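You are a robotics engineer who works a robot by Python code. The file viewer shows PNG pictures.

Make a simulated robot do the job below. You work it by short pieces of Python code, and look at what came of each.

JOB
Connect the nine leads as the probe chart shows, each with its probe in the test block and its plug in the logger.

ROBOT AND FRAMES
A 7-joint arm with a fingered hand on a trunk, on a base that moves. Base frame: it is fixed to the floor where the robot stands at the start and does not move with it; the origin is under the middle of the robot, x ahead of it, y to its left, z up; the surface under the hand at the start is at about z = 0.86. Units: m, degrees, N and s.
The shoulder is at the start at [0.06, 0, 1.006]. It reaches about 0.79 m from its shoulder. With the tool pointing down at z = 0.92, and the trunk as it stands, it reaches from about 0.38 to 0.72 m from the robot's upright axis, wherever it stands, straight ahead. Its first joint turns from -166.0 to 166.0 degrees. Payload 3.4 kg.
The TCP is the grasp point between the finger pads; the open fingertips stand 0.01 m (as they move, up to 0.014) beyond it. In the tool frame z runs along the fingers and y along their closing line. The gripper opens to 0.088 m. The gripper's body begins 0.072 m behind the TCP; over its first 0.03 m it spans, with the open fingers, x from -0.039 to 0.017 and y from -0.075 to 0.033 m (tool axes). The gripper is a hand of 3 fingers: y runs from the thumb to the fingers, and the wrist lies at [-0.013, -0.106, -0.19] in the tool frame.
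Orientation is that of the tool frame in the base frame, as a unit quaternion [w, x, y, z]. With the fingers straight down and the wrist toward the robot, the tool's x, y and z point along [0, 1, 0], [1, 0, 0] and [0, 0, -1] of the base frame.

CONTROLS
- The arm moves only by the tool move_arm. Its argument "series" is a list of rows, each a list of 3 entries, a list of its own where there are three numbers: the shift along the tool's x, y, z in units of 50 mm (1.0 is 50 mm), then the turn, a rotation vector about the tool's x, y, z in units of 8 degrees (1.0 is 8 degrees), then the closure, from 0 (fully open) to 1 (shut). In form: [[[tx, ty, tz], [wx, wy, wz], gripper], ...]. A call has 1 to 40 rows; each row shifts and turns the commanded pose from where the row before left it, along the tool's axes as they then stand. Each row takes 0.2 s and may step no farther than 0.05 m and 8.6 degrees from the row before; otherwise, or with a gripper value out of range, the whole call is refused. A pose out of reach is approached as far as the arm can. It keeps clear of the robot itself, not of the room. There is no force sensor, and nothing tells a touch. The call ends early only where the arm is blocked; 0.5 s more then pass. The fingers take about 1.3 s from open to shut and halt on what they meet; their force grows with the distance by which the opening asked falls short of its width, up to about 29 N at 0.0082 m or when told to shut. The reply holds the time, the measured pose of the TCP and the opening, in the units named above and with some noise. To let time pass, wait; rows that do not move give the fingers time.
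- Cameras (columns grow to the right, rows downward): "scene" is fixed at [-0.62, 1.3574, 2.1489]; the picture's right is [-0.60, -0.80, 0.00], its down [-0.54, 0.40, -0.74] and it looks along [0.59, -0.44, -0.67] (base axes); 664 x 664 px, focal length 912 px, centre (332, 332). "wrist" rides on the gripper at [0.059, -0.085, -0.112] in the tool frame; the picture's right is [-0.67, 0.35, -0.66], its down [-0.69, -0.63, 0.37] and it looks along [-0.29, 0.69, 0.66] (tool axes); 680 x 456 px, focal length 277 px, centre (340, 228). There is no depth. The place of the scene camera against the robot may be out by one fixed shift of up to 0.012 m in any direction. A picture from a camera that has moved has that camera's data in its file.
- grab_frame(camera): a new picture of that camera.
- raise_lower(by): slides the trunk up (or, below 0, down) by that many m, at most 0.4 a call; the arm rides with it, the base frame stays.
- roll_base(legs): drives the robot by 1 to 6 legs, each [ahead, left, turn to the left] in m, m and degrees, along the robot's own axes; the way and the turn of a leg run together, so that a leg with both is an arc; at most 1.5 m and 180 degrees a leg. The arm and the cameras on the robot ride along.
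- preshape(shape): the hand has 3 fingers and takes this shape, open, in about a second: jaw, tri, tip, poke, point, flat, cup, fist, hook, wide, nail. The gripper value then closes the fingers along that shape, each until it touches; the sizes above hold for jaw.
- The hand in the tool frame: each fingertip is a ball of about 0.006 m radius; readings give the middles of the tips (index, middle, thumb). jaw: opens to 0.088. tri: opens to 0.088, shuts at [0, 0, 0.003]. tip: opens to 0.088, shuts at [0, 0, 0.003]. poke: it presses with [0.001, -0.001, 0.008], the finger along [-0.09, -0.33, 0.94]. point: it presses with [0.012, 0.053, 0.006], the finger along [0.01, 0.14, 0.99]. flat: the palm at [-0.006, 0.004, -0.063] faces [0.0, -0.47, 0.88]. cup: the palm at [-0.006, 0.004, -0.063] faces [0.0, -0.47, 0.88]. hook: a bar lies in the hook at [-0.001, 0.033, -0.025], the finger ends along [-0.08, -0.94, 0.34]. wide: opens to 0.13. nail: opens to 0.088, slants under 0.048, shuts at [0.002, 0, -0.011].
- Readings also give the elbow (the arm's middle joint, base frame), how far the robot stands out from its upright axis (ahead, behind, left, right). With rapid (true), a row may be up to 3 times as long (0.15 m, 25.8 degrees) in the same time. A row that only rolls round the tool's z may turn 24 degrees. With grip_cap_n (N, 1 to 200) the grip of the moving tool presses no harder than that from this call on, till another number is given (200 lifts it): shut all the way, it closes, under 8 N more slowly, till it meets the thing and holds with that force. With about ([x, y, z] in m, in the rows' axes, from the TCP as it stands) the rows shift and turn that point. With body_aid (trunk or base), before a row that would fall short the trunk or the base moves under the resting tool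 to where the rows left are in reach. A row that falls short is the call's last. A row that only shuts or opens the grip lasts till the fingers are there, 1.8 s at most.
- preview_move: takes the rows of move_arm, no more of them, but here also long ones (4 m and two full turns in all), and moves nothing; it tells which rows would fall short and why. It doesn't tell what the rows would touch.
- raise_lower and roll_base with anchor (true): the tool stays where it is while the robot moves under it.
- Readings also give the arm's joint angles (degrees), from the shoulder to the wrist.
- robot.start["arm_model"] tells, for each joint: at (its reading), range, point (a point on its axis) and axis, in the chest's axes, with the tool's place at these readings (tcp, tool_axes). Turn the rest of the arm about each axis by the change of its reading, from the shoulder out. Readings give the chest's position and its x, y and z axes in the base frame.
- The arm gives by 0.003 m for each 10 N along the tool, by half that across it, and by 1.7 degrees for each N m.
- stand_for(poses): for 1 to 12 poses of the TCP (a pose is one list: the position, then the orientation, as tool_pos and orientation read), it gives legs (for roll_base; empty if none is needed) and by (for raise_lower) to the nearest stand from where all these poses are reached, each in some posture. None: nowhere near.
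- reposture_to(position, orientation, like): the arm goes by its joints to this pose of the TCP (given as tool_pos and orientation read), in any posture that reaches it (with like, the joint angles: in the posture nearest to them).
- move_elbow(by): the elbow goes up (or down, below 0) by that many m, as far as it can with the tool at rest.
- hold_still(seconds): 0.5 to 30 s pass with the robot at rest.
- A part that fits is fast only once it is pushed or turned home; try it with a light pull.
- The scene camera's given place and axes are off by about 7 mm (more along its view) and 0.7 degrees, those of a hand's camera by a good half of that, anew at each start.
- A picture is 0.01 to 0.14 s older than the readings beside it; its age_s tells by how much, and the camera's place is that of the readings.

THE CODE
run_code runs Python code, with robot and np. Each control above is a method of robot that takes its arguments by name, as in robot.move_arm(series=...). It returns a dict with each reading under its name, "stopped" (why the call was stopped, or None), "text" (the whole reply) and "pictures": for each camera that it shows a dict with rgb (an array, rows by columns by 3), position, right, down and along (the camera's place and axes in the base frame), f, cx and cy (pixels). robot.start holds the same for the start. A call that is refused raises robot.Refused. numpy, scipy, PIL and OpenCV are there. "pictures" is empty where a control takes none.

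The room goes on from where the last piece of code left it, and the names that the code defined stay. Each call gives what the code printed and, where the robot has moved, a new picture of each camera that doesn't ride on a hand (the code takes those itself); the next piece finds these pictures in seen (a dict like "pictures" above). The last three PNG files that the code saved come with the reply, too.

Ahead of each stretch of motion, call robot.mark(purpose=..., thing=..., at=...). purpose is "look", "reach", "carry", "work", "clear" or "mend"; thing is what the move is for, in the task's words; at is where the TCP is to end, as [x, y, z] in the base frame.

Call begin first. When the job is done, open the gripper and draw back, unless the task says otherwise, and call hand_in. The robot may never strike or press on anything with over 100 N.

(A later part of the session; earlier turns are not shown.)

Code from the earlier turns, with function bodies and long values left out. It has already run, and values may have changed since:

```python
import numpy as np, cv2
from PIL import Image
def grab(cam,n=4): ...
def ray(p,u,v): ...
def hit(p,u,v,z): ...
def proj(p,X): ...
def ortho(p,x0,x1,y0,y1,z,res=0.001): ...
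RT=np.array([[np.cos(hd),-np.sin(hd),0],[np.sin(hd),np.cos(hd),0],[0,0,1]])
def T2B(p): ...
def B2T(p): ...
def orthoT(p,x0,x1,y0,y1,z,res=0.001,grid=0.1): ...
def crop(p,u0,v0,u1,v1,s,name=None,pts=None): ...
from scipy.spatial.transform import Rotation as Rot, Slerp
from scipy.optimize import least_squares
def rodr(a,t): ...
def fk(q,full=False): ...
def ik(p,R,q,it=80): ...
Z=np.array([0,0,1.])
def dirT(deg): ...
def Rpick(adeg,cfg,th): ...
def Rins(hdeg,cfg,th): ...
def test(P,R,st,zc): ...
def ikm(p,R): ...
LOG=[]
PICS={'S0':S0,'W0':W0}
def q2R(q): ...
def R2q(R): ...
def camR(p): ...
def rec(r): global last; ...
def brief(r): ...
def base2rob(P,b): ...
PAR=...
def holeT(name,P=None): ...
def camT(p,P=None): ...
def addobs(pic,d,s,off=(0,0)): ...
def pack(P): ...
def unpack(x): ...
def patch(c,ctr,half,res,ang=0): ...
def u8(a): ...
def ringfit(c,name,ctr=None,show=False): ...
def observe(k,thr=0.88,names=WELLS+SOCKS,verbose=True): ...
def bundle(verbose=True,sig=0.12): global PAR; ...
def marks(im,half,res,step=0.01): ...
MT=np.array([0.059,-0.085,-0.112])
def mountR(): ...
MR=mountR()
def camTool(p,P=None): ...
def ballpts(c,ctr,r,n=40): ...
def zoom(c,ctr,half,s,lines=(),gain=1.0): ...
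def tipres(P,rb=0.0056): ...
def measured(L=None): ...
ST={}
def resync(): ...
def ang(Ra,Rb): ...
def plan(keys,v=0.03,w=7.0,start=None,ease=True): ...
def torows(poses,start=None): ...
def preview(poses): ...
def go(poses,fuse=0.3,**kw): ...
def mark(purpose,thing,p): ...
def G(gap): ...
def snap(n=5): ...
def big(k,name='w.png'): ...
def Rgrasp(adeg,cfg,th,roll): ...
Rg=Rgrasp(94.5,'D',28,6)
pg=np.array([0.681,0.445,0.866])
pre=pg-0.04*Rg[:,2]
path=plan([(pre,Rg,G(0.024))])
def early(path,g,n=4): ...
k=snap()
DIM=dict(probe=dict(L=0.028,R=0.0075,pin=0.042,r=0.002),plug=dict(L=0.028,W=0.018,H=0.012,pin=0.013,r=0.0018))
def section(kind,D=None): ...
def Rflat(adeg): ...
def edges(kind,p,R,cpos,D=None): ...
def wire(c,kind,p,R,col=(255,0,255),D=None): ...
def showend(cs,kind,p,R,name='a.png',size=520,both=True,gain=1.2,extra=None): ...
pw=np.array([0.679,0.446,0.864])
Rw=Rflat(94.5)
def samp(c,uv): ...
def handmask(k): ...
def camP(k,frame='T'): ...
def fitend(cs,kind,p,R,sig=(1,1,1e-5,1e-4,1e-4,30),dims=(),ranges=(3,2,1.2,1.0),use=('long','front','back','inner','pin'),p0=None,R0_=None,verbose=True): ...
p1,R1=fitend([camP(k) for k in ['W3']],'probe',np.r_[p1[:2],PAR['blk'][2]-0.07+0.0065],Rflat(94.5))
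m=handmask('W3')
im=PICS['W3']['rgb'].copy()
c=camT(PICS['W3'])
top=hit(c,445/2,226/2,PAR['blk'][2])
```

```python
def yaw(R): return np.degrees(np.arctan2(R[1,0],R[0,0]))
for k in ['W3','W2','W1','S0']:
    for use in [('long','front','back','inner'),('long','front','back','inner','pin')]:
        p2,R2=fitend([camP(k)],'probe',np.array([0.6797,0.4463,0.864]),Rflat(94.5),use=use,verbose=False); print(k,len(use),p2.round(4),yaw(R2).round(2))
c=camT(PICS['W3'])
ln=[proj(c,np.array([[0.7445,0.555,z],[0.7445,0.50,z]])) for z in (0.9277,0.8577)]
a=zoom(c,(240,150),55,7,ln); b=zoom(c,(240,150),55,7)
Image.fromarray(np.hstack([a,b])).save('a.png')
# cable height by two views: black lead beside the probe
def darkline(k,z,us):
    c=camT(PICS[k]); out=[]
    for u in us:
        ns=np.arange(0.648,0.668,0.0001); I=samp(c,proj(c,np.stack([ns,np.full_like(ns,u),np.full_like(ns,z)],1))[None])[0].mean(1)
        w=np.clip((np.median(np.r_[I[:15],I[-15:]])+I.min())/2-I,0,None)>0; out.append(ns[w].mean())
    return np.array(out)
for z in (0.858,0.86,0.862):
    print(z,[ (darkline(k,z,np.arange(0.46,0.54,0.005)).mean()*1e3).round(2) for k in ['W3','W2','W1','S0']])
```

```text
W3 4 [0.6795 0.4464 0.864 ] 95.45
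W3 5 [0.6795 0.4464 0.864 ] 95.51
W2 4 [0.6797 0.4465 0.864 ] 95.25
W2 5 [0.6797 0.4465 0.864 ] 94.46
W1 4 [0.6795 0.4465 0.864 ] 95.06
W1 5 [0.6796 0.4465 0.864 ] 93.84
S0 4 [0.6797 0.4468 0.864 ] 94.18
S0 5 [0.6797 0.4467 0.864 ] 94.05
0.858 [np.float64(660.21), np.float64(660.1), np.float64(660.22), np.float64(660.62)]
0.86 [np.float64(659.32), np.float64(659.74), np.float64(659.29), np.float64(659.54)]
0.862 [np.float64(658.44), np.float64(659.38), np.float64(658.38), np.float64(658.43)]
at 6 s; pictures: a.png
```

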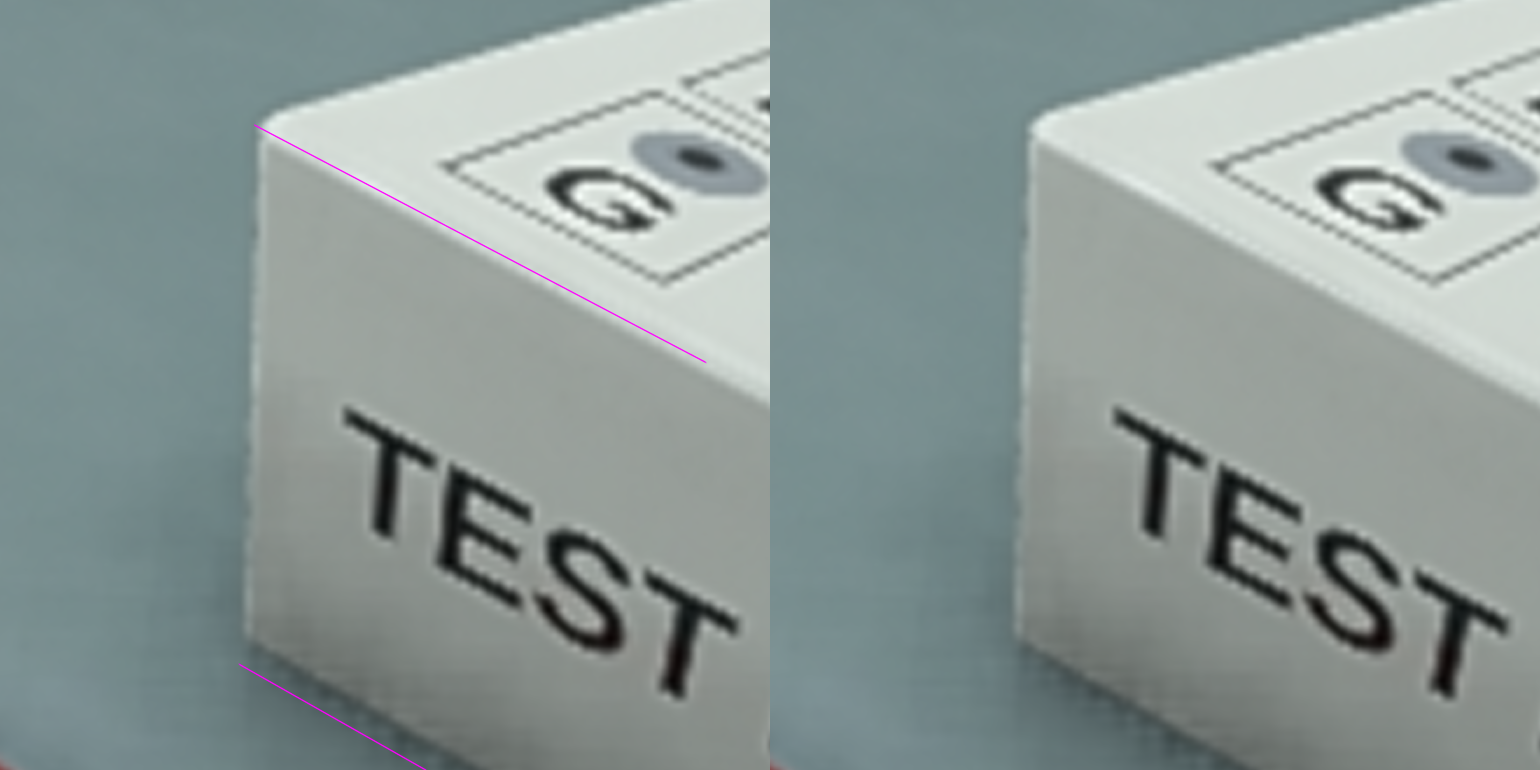

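```python
def TZ(): return PAR['blk'][2]-0.0704
HALF={'probe':0.0065,'plug':0.006}
TIPS_AT=lambda w: np.array([[0.0054,w/2+0.006,0.003],[-0.0088,w/2+0.006,0.003],[0.0002,-w/2-0.006,0.003]])
def grasp_pose(kind,pe,adeg,cfg,th=28,roll=6,back=0.002,low=0.0064):
    R=Rgrasp(adeg,cfg,th,roll); a=dirT(adeg); w=0.015 if kind=='probe' else DIM['plug']['W']
    T=TIPS_AT(w)@R.T; s=np.cross(Z,a)
    midlat=0.5*(T[2]@s+0.5*(T[0]+T[1])@s)
    p=pe-a*(back+T[2]@a)-s*midlat; p[2]=TZ()+low-T[:,2].min()
    return p,R
pe=np.array([0.6795,0.4464,TZ()+0.0065])
pg,Rg=grasp_pose('probe',pe,95.4,'D')
# the picture's own place tells where the hand really stands
def pose_from_pic(k):
    p=PICS[k]; R=RT.T@camR(p)@MR.T; return B2T(p['position'])+p.get('dT',0)-R@MT,R
print(pg,ST['p'],pose_from_pic('W3')[0],measured()[0])
ST['p']=0.5*(pose_from_pic('W3')[0]+measured()[0])
path=plan([(pg-0.012*Rg[:,2],Rg,None),(pg,Rg,None)],v=0.012)
path.append((pg,Rg,1.0))
go(path); print(last['fingertips'])
k=snap(); big(k); observe(k); bundle()
```

```text
[0.67952509 0.44280139 0.8689948 ] [0.67838059 0.42571341 0.90126468] [0.67787597 0.42496223 0.90052601] [0.67741823 0.4250695  0.90159194]
rows 6 err mm [ 2.  -0.7  3.7] deg [ 0.22 -0.31  0.1 ] t 8.3 stopped None tcpT [0.6808 0.4413 0.8733] gap 0.0085 q [-0.7, 21.1, -14.0, 119.5, 92.9, 38.2, -86.2] baseT [0.166 0.401] 0.3 chest z 1.0045
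[[0.0065, 0.01, 0.0045], [-0.0085, 0.0136, 0.003], [0.0, -0.0111, 0.0037]]
W4 A[0. 1.] 0.92; B[0.3 0.9] 0.91; C[0.5 1.3] 0.93; D[0.5 0.9] 0.93; E[0.7 1.1] 0.93; F[0.7 1.2] 0.92; G[0.7 1. ] 0.89; H[0.9 1.2] 0.92; I[1.  1.2] 0.90
wr [0.0008, 0.0004, -0.0013] +- [0.0009, 0.0015, 0.0011]
wt [0.0024, -0.0052, -0.0019] +- [0.0004, 0.0003, 0.0016]
sr [0.0041, -0.0, -0.0096] +- [0.002, 0.0024, 0.0022]
st [-0.0059, 0.0035, -0.0119] +- [0.0046, 0.0039, 0.0049]
blk [0.8301, 0.4783, 0.9281, 0.0013, 0.0461, 0.0481] +- [0.0015, 0.0006, 0.0013, 0.0017, 0.0001, 0.0001]
log [0.8248, 0.1676, 0.9077, 0.002, 0.0321] +- [0.0015, 0.0009, 0.0014, 0.0017, 0.0001]
S0 17 rms 0.03 [0. 0. 0.] | W0 2 rms 0.05 [-0.2  0.2  0.1] | W1 14 rms 0.03 [ 0.8 -0.  -0.2] | W2 13 rms 0.03 [-0.2  0.2  0.5] | W3 9 rms 0.06 [ 0.4  0.2 -0.5] | W4 9 rms 0.07 [-0.7 -0.7  0.1] |
at 8 s; pictures: scene, w.png
```

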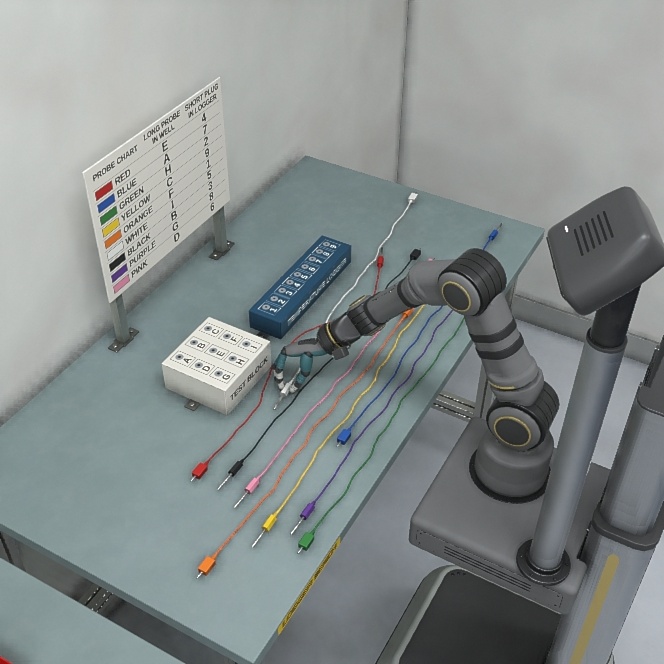

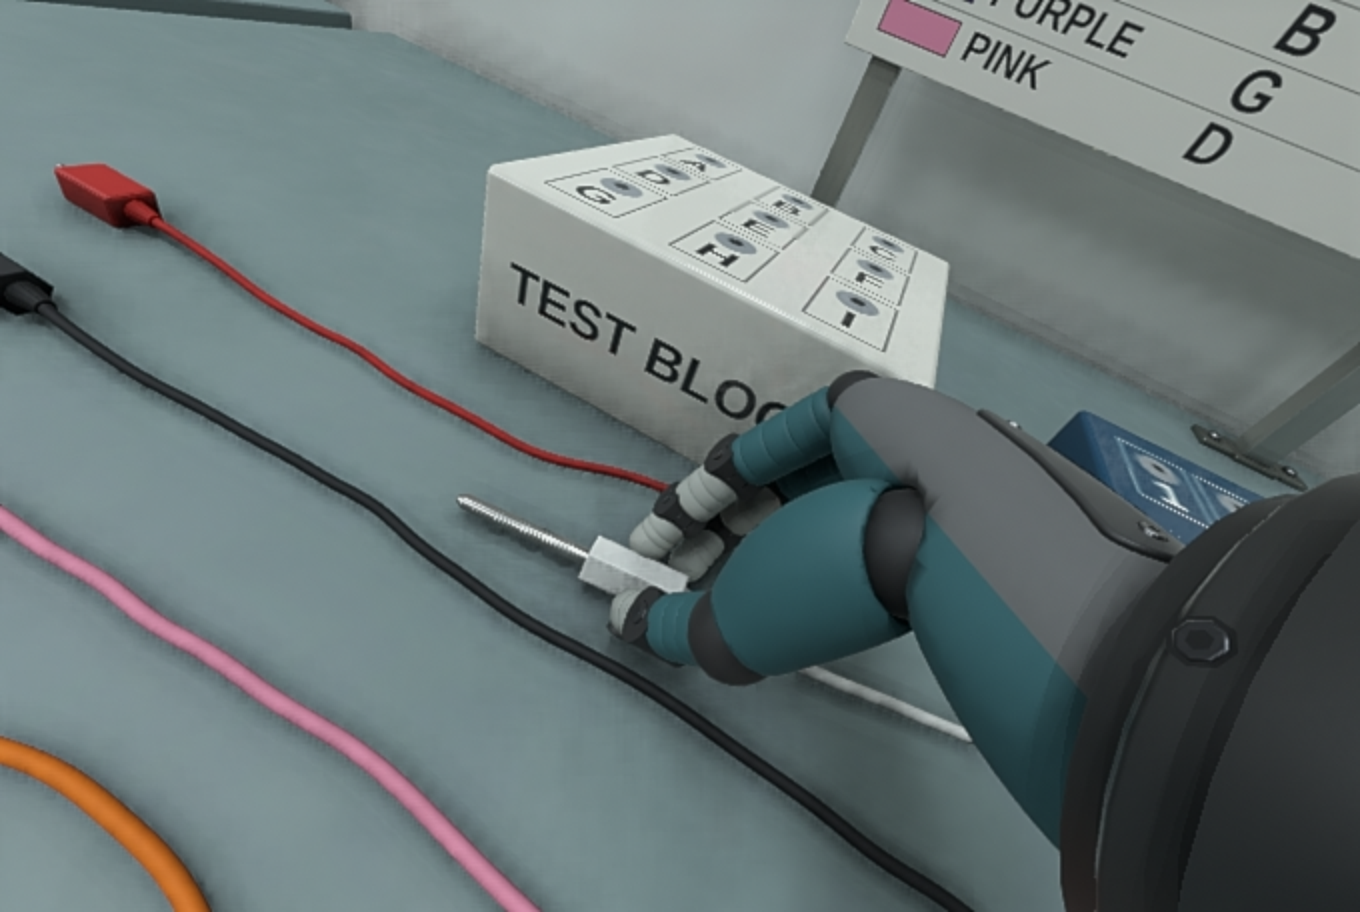

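```python
HU=('long','front','back','inner')
c=camP('W4')
p2,R2=fitend([c],'probe',np.array([0.6795,0.4464,TZ()+0.0065]),Rflat(95.4),use=HU,ranges=(4,3,2,1.2,1))
print(p2,yaw(R2))
pt,Rt=pose_from_pic('W4'); print('tcp',pt,'TZ',TZ())
T=pt+np.array(last['fingertips'])@Rt.T
print('tips in handle frame mm\n',((T-p2)@R2*1e3).round(1),'over table',((T[:,2]-TZ())*1e3).round(1))
S=grab('scene',8); PICS['S1']=S
showend([c,camT(S)],'probe',p2,R2,size=700,gain=1.0,extra=lambda c:[(ballpts(c,t,0.0056),(255,255,0)) for t in T])
```

```text
fit n 39 med 0.07 shift [ 1.12 -2.25  0.  ] turn [0.   0.   4.11] {}
[0.68163288 0.44773087 0.8642439 ] 99.50644720533516
tcp [0.6813848  0.44225393 0.87214113] TZ 0.857743664649334
tips in handle frame mm
 [[  1.8  -9.4   8.1]
 [-12.4 -12.6   2.8]
 [ -2.9  11.7   3.4]] over table [14.6  9.3  9.9]
at 8 s; pictures: a.png
```

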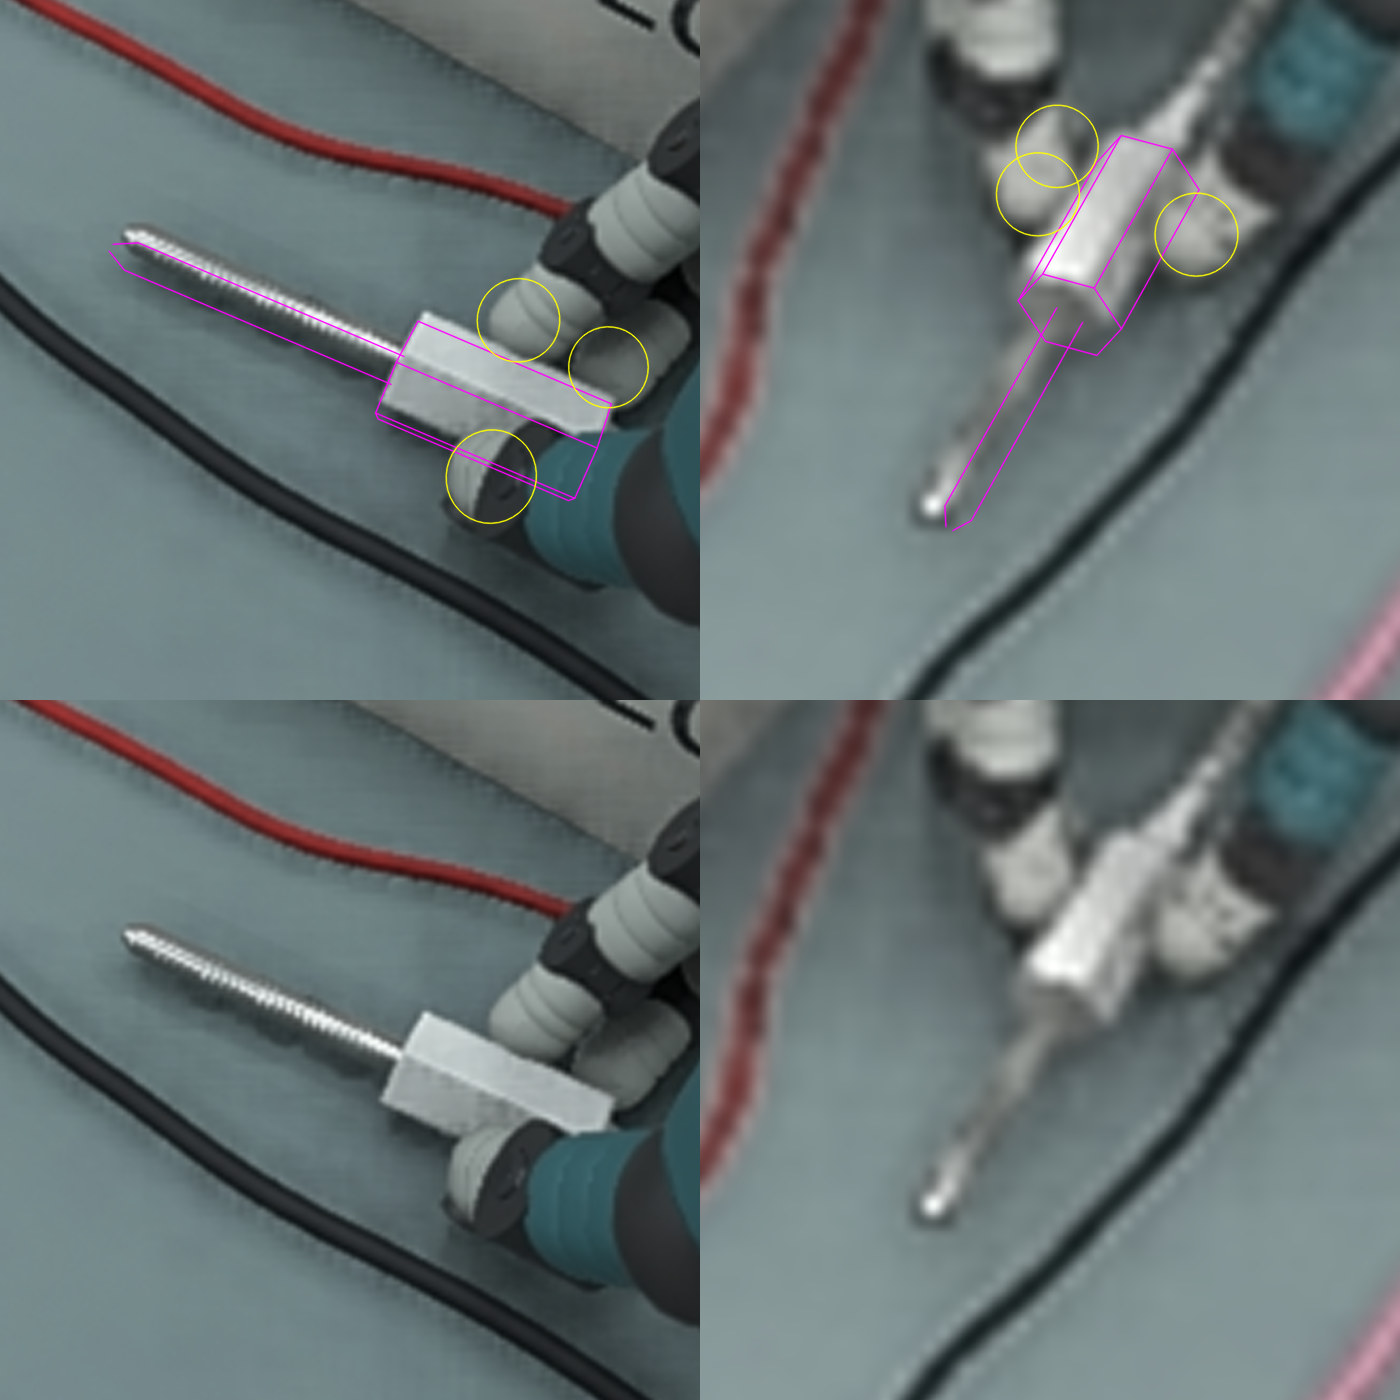

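```python
def rolled(R,d): return R@Rot.from_rotvec([d,0,0],degrees=True).as_matrix()
best=[]
for rl in (-25,-15,15,25):
    p3,R3=fitend([camP('W4'),camP('S1')],'probe',p2+[0.0008,-0.001,0.0007],rolled(Rflat(98),rl),sig=(0.003,0.003,0.002,10,3,4),use=HU+('pin',),ranges=(2,1.5,1.2,1))
    print(rl,p3.round(4),yaw(R3).round(1),np.degrees(np.arcsin(R3[2,0])).round(1)); best.append((p3,R3))
p3,R3=best[3]
showend([c,camT(S)],'probe',p3,R3,size=700,gain=1.0,extra=lambda c:[(ballpts(c,t,0.0056),(255,255,0)) for t in T],both=False)
p3,R3=best[0]
showend([c,camT(S)],'probe',p3,R3,'b.png',size=700,gain=1.0,extra=lambda c:[(ballpts(c,t,0.0056),(255,255,0)) for t in T],both=False)
```

```text
fit n 147 med 0.12 shift [ 1.11 -1.03 -0.81] turn [15.42  0.07 -0.06] {}
-25 [0.6835 0.448  0.8646] 97.9 -0.0
fit n 185 med 0.1 shift [ 0.96 -0.74 -0.44] turn [10.96  1.44 -1.24] {}
-15 [0.6831 0.4478 0.8647] 96.5 -1.2
fit n 166 med 0.11 shift [ 0.96 -0.84 -0.1 ] turn [-17.85   1.28  -1.3 ] {}
15 [0.6831 0.4478 0.8646] 96.8 -1.4
fit n 175 med 0.13 shift [ 0.73 -0.18 -0.34] turn [-9.27  2.4  -3.25] {}
25 [0.6823 0.4475 0.8646] 95.8 -3.4
at 8 s; pictures: a.png, b.png
```

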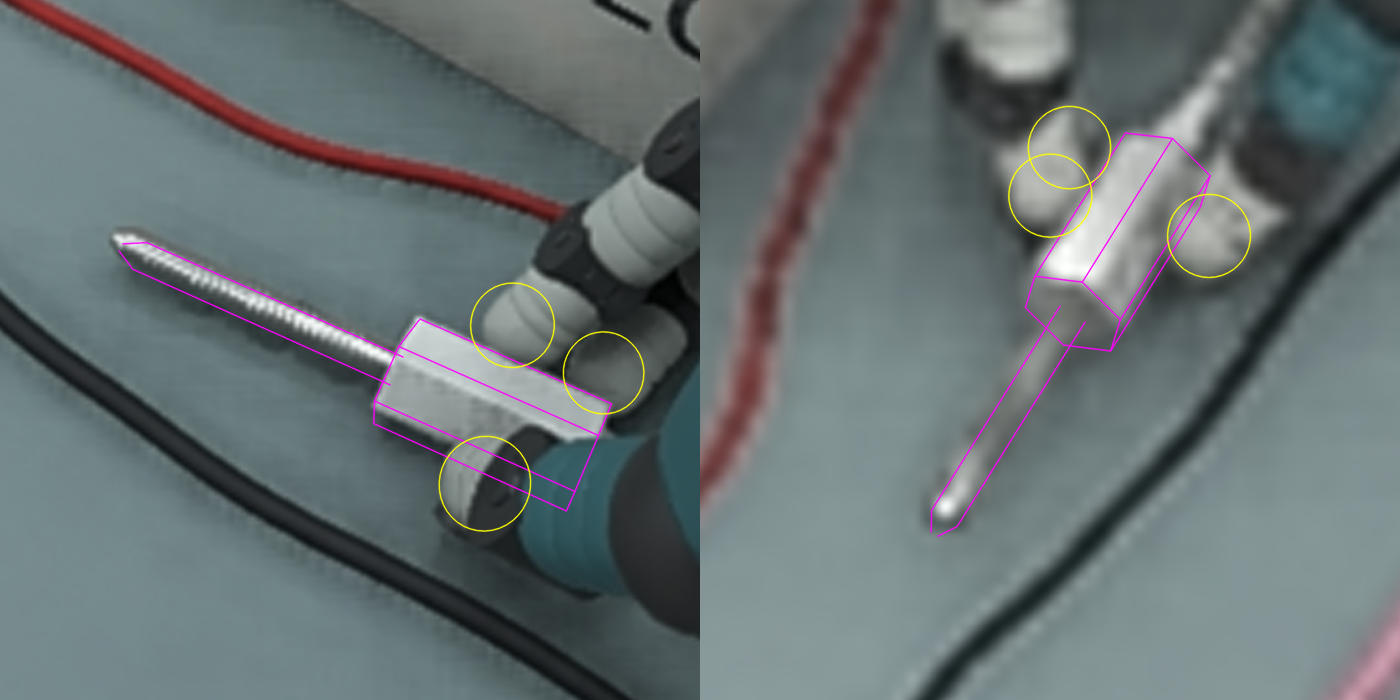

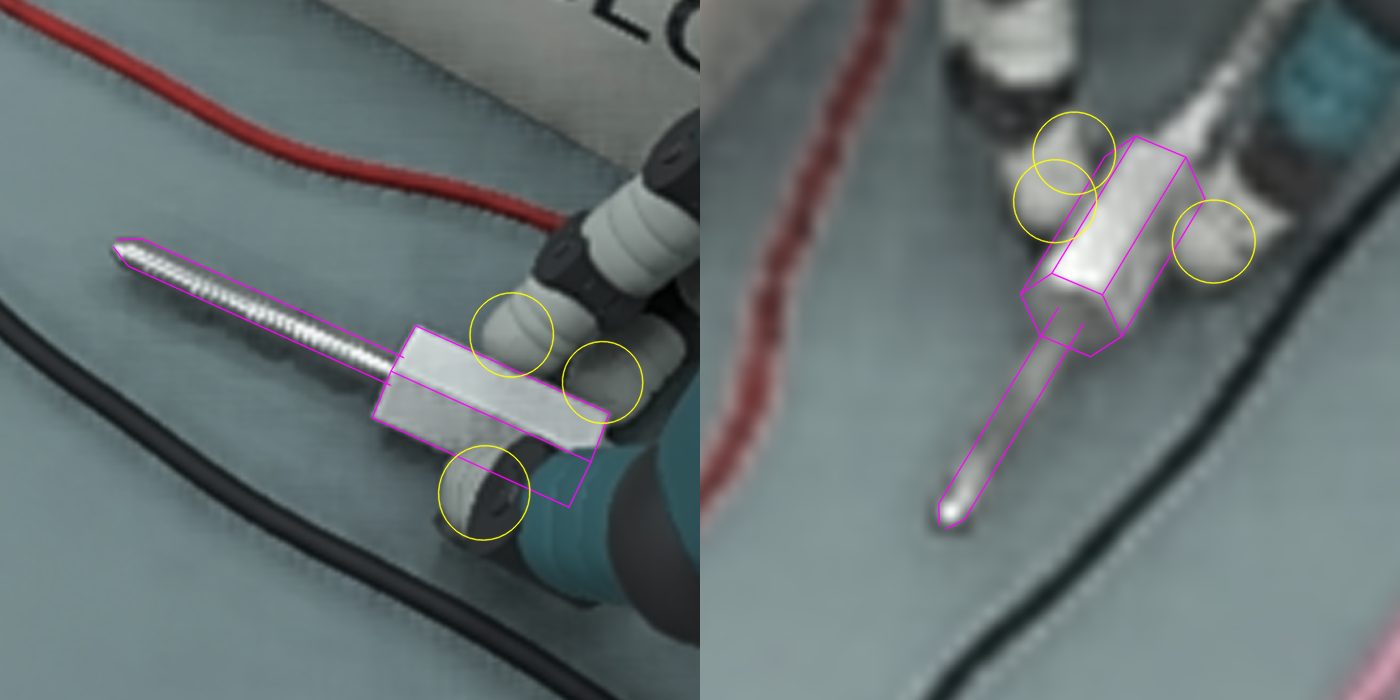

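```python
def toTool(p,R,pt,Rt): return Rt.T@(p-pt),Rt.T@R
ph,Rh=toTool(*best[0],*pose_from_pic('W4')); print('in hand',(ph*1e3).round(1),Rh[:,0].round(3))
ST['p']=pg.copy(); ST['R']=Rg.copy()
mark('carry','white lead probe',holeT('I')+[0,0,0.017])
go(plan([(pg+[0,0,0.035],None,None)],v=0.012)); print(last['fingertips'])
k=snap(); big(k); observe(k); bundle()
def snapS(n=8):
    k='S%d'%(1+max(int(a[1:]) for a in PICS if a[0]=='S')); PICS[k]=grab('scene',n); return k
ks=snapS()
pt,Rt=pose_from_pic(k)
p3,R3=fitend([camP(k),camP(ks)],'probe',pt+Rt@ph,Rt@Rh,sig=(0.003,0.003,0.003,10,4,4),use=HU+('pin',),ranges=(3,2,1.5,1.2,1))
T=pt+np.array(last['fingertips'])@Rt.T
showend([camP(k),camP(ks)],'probe',p3,R3,size=600,gain=1.0,extra=lambda c:[(ballpts(c,t,0.0056),(255,255,0)) for t in T])
```

```text
in hand [1.2 1.9 9.4] [ 0.882 -0.043  0.469]
rows 5 err mm [0.7 0.8 1. ] deg [0.21 0.06 0.19] t 9.9 stopped None tcpT [0.6799 0.443  0.9047] gap 0.0002 q [-1.9, 16.1, -14.9, 118.7, 84.3, 37.7, -76.4] baseT [0.166 0.401] 0.3 chest z 1.0045
[[0.0049, 0.002, 0.0028], [-0.01, 0.0062, 0.0036], [-0.0039, -0.0008, 0.0005]]
W5 A[2.  1.5] 0.94; B[2.1 0.8] 0.93; C[2.  0.5] 0.95; D[1.6 1.3] 0.94; E[1.6 1. ] 0.92; F[1.5 0.4] 0.91; G[1.3 1.3] 0.92; H[1.3 0.9] 0.93
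wr [0.0008, 0.0002, -0.0015] +- [0.0009, 0.0014, 0.0011]
wt [0.0025, -0.0052, -0.0025] +- [0.0004, 0.0003, 0.0014]
sr [0.0041, 0.0001, -0.0099] +- [0.002, 0.0023, 0.0021]
st [-0.0057, 0.0034, -0.0114] +- [0.0046, 0.0039, 0.0048]
blk [0.8294, 0.4784, 0.9287, 0.0015, 0.0461, 0.0481] +- [0.0015, 0.0005, 0.0012, 0.0016, 0.0001, 0.0001]
log [0.8242, 0.1679, 0.9083, 0.0022, 0.0321] +- [0.0014, 0.0008, 0.0013, 0.0016, 0.0001]
S0 17 rms 0.03 [0. 0. 0.] | W0 2 rms 0.05 [-0.2  0.2  0.1] | W1 14 rms 0.03 [ 0.7 -0.  -0.1] | W2 13 rms 0.03 [-0.3  0.1  0.6] | W3 9 rms 0.06 [ 0.2  0.4 -0.3] | W4 9 rms 0.07 [-0.8 -0.5  0.3] | W5 8 rms 0.05 [ 0.3 -0.3 -0.6] | 
fit n 150 med 0.14 shift [-0.38  1.09  4.76] turn [-1.14  2.98 -0.28] {}
at 10 s; pictures: scene, w.png, a.png
```

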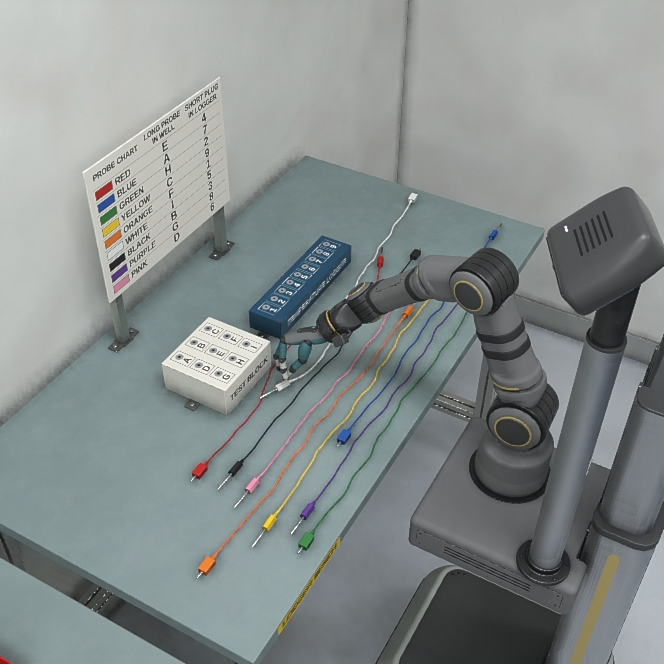

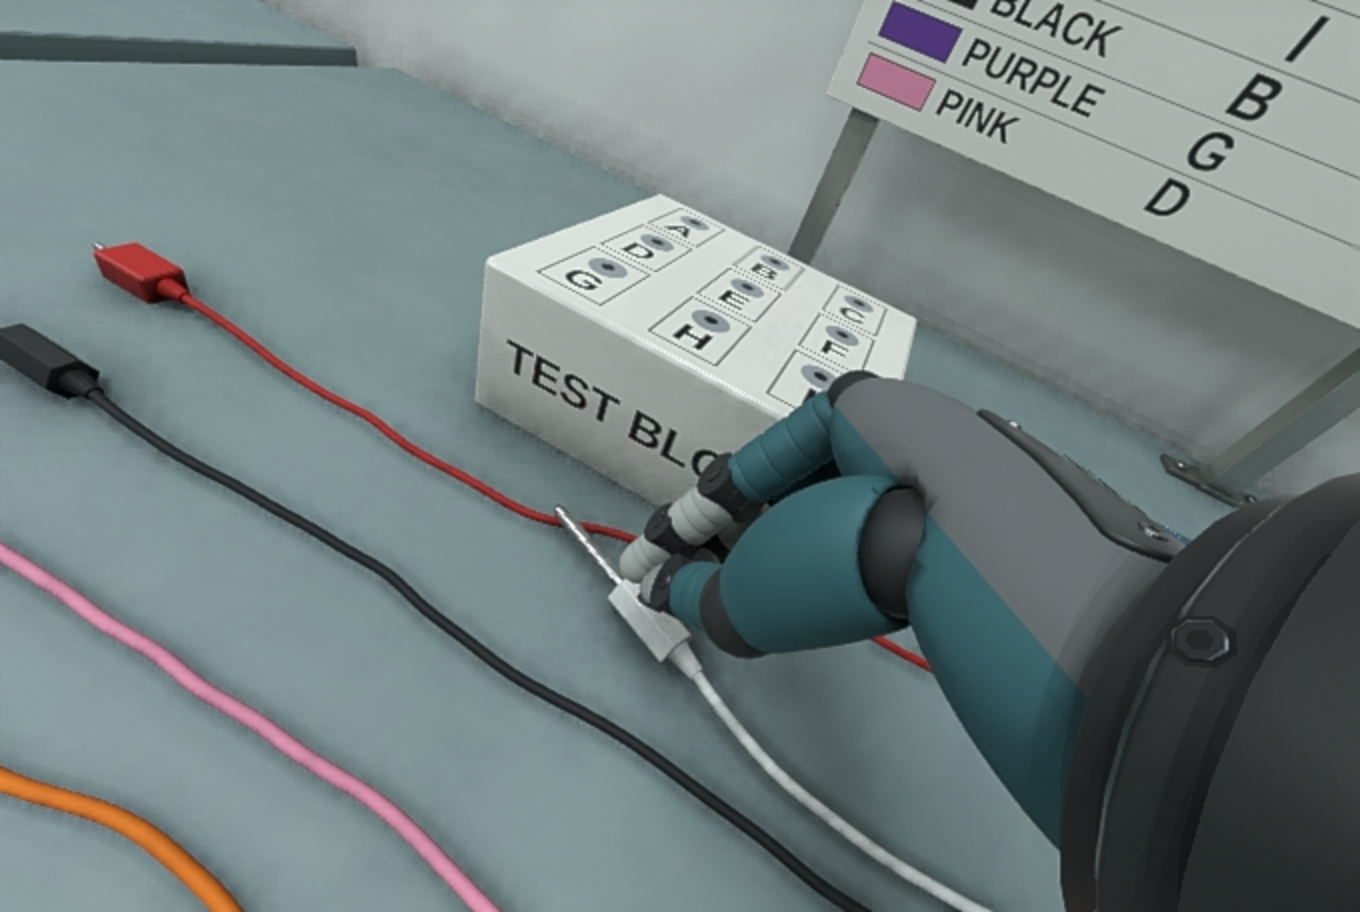

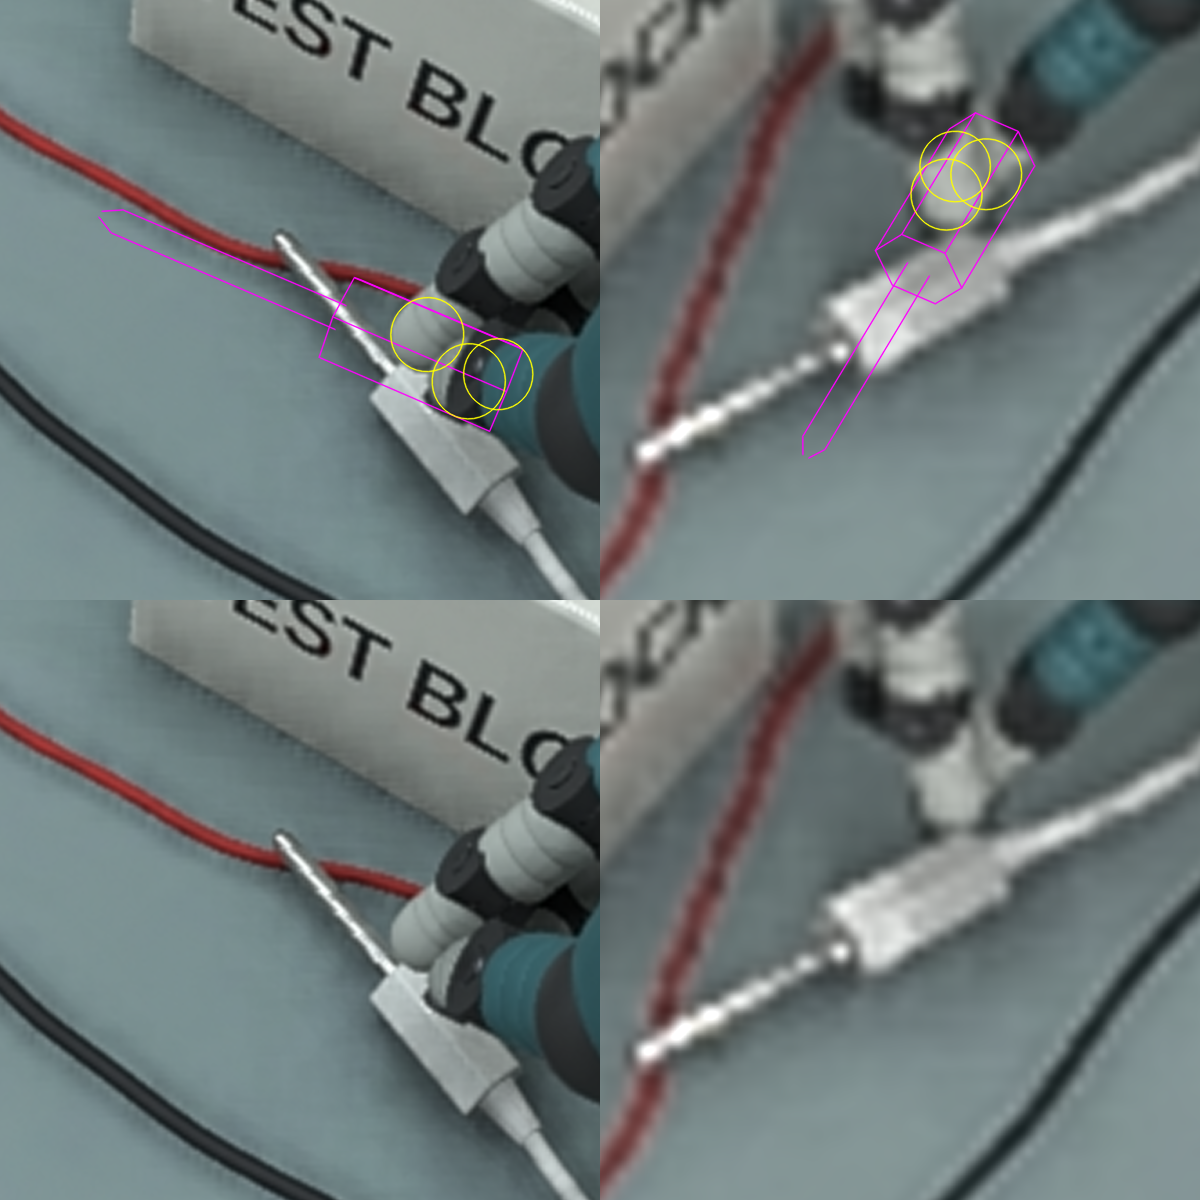

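```python
c=camP('W5'); zt=TZ()+0.0065
tipw=hit(c,557/2,508/2,zt); back=hit(c,680/2,651/2,zt); print(tipw,back)
a=tipw-back; adeg=np.degrees(np.arctan2(a[1],a[0])); a/=np.linalg.norm(a)
p3,R3=fitend([camP('W5'),camP('S2')],'probe',back+a*0.014,Rflat(adeg),sig=(0.005,0.005,0.001,3,2,10),use=HU+('pin',),ranges=(3,2,1.5,1.2,1))
print(p3,yaw(R3),TZ())
showend([camP('W5'),camP('S2')],'probe',p3,R3,size=600,gain=1.0,both=False)
Image.fromarray(marks(patch(camT(PICS['S2']),[0.69,0.45,TZ()+0.002],0.09,0.0002),0.09,0.0002)).save('b.png')
```

```text
[0.71541    0.49291257 0.8648108 ] [0.69051994 0.4271317  0.8648108 ]
fit n 161 med 0.11 shift [0.81 0.72 1.03] turn [-5.47 -0.3  -0.66] {}
[0.69508279 0.44123604 0.86583967] 68.63411315075098 0.8583108005617889
at 10 s; pictures: a.png, b.png
```

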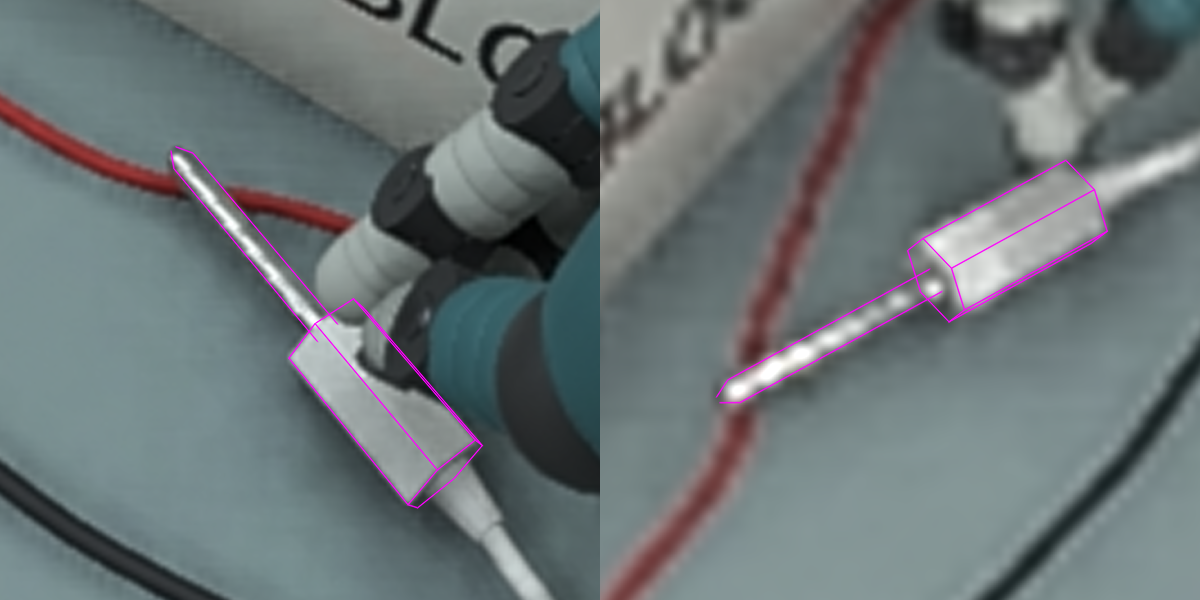

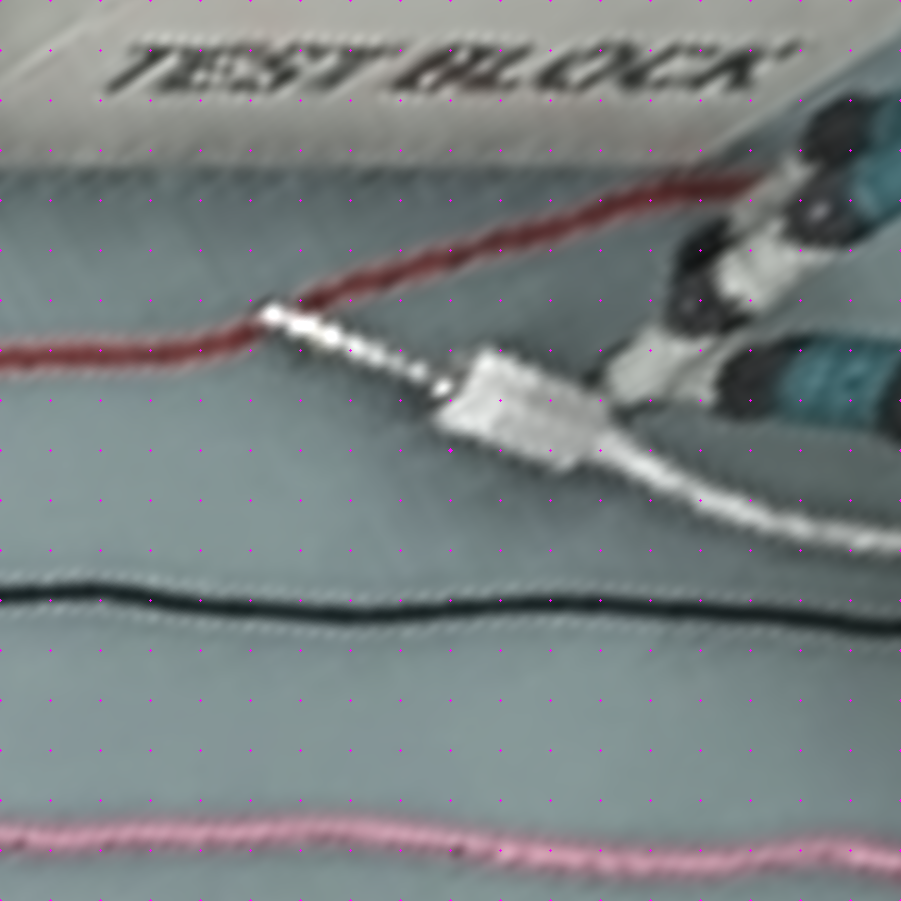

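```python
pe=p3.copy(); pe[2]=TZ()+0.0065; adeg=68.7
Rg=Rgrasp(adeg,'D',35,0); pre=pe+[0,0,0.002]-0.05*Rg[:,2]
mark('mend','white lead probe',pe)
go(plan([(pre,Rg,None)]))
r=rec(robot.preshape(shape='tip')); brief(r); print(r['fingertips']); ST['g']=0.0
k=snap(); big(k)
```

```text
rows 6 err mm [ 0.2  0.3 -0.2] deg [ 0.1   0.23 -0.01] t 11.8 stopped None tcpT [0.685  0.4141 0.908 ] gap 0.0002 q [-3.0, 11.0, -14.6, 125.2, 95.2, 22.2, -62.6] baseT [0.166 0.401] 0.3 chest z 1.0045
t 12.7 stopped None tcpT [0.6851 0.414  0.908 ] gap 0.0807 q [-3.0, 11.0, -14.7, 125.2, 95.2, 22.2, -62.6] baseT [0.166 0.401] 0.3 chest z 1.0045
[[0.0007, 0.0461, 0.003], [-0.008, -0.0039, -0.0376], [-0.0012, -0.0455, 0.0039]]
at 13 s; pictures: scene, w.png
```

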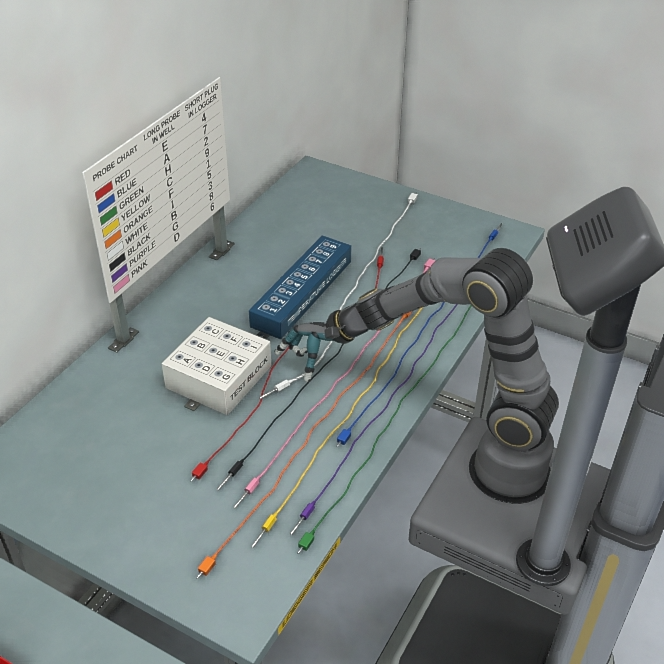

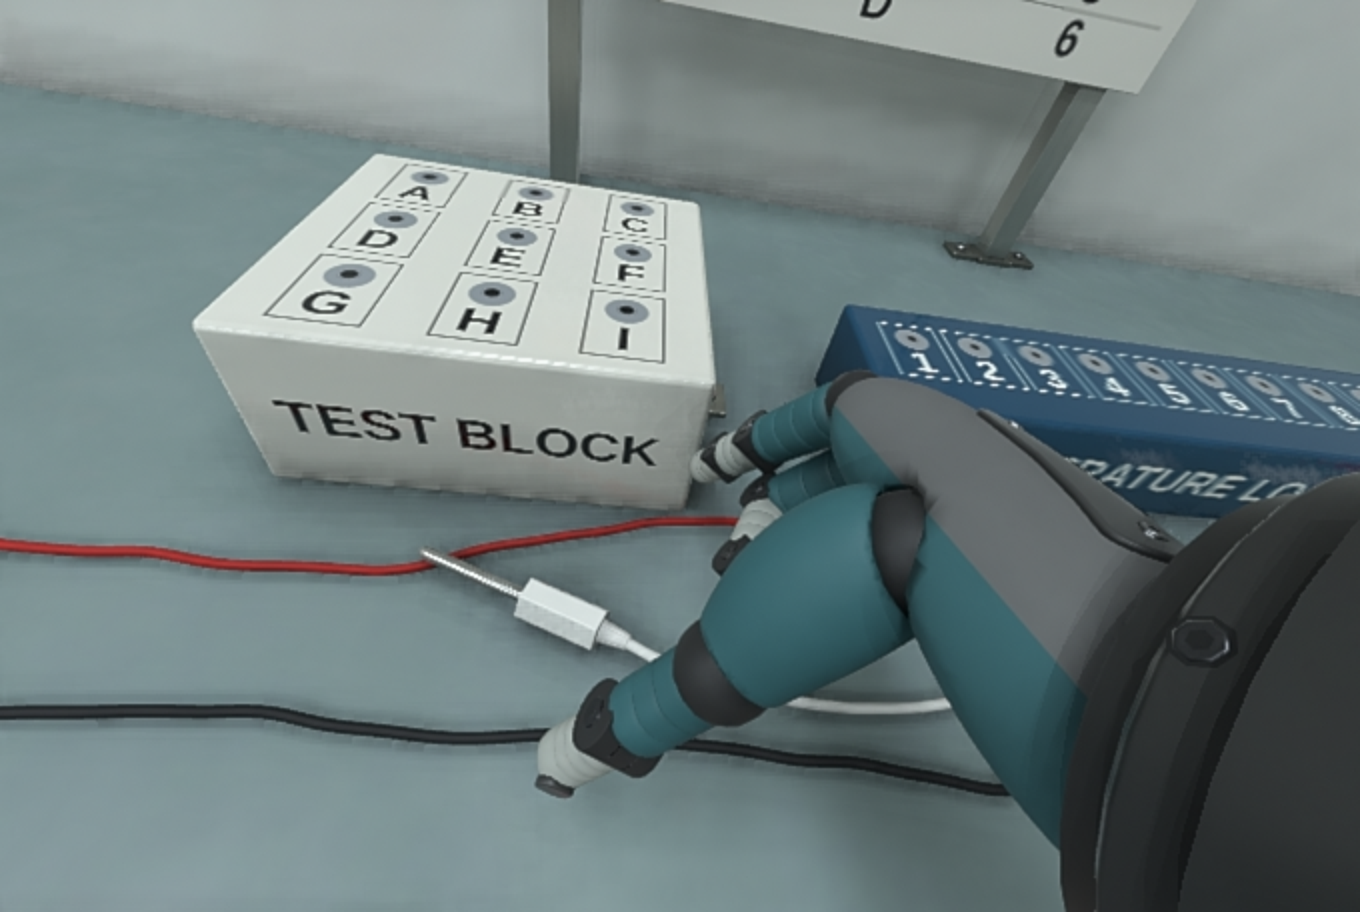

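```python
observe(k); bundle()
p3,R3=fitend([camP(k),camP('W5'),camP('S2')],'probe',p3,R3,sig=(0.005,0.005,0.002,5,2,10),use=HU,ranges=(3,2,1.5,1.2,1)); print(p3,yaw(R3),np.degrees(np.arcsin(R3[2,0])),TZ())
p4,R4=fitend([camP(k)],'probe',np.r_[p3[:2],TZ()+0.0065],Rflat(yaw(R3)),use=HU); print(p4,yaw(R4))
def grasp_pose(pe,adeg,cfg,th=35,roll=0,back=0.002,low=0.006):
    R=Rgrasp(adeg,cfg,th,roll); a=dirT(adeg)
    ctr=pe-a*back; ctr[2]=TZ()+low
    return ctr-R@np.array([0,0,0.003]),R
def sync(k):
    if 'dT' in PICS[k]:
        pt,Rt=pose_from_pic(k); ST['p']=0.6*pt+0.4*ST['p']
sync(k)
pg,Rg=grasp_pose(p4,yaw(R4),'D',low=0.0058); print(pg)
path=plan([(pg+[0,0,0.018]-0.004*dirT(yaw(R4)),Rg,None)],v=0.008)
go(early(path,G(0.025),2)); print(last['fingertips'])
k=snap(); observe(k,verbose=False); big(k)
```

```text
W6 A[-0.3  0.5] 0.95; B[-0.1  0.4] 0.94; C[-0.   0.2] 0.94; D[-0.5  0.3] 0.93; E[-0.4  0.3] 0.93; F[-0.3  0.1] 0.94; G[-0.6  0.3] 0.94; H[-0.5  0.3] 0.95; I[-0.5  0.1] 0.95; 1[ 0.1 -0.4] 0.90; 2[ 0.2 -0.5] 0.89; 3[ 0.2 -0.8] 0.89; 4[ 0.2 -1.1] 0.90; 5[ 0.1 -1.1] 0.89; 6[ 0.2 -1.3] 0.89; 7[ 0.2 -1.5] 0.89
wr [0.0004, 0.0006, -0.0008] +- [0.0008, 0.001, 0.001]
wt [0.0024, -0.0053, -0.0028] +- [0.0003, 0.0003, 0.0014]
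sr [0.0039, 0.0009, -0.0096] +- [0.002, 0.0023, 0.002]
st [-0.0068, 0.0029, -0.0148] +- [0.0044, 0.0039, 0.0044]
blk [0.8294, 0.4784, 0.9289, 0.0009, 0.0461, 0.0481] +- [0.0014, 0.0005, 0.0012, 0.0014, 0.0001, 0.0001]
log [0.8236, 0.1678, 0.9089, 0.0014, 0.0321] +- [0.0014, 0.0008, 0.0012, 0.0015, 0.0001]
S0 17 rms 0.03 [0. 0. 0.] | W1 14 rms 0.03 [ 0.6 -0.  -0. ] | W2 13 rms 0.03 [-0.5  0.2  1. ] | W3 9 rms 0.06 [ 0.2  0.4 -0.2] | W4 9 rms 0.07 [-0.9 -0.5  0.4] | W5 8 rms 0.06 [ 0.2 -0.3 -0.6] | W6 16 rms 0.05 [ 0.8 -0.2 -0.2] | 
fit n 262 med 0.15 shift [-0.16  0.51 -0.14] turn [ 6.12  0.84 -0.15] {}
[0.69456288 0.44126479 0.86565392] 68.44505742750798 -0.5068959692541128 0.8584709615906297
fit n 140 med 0.18 shift [ 0.21 -0.34  0.  ] turn [0.   0.   0.18] {}
[0.69495952 0.44133269 0.86497104] 68.62113812385105
[0.6936032  0.43786799 0.86672842]
rows 6 err mm [-0.2 -1.   0.8] deg [0.1  0.34 0.01] t 14.5 stopped None tcpT [0.6917 0.4329 0.8861] gap 0.0238 q [-5.1, 15.0, -13.2, 124.9, 108.0, 20.9, -73.1] baseT [0.166 0.401] 0.3 chest z 1.0045
[[0.0, 0.0149, 0.002], [-0.0069, -0.0036, -0.0402], [0.0, -0.0154, 0.0023]]
at 15 s; pictures: scene, w.png
```

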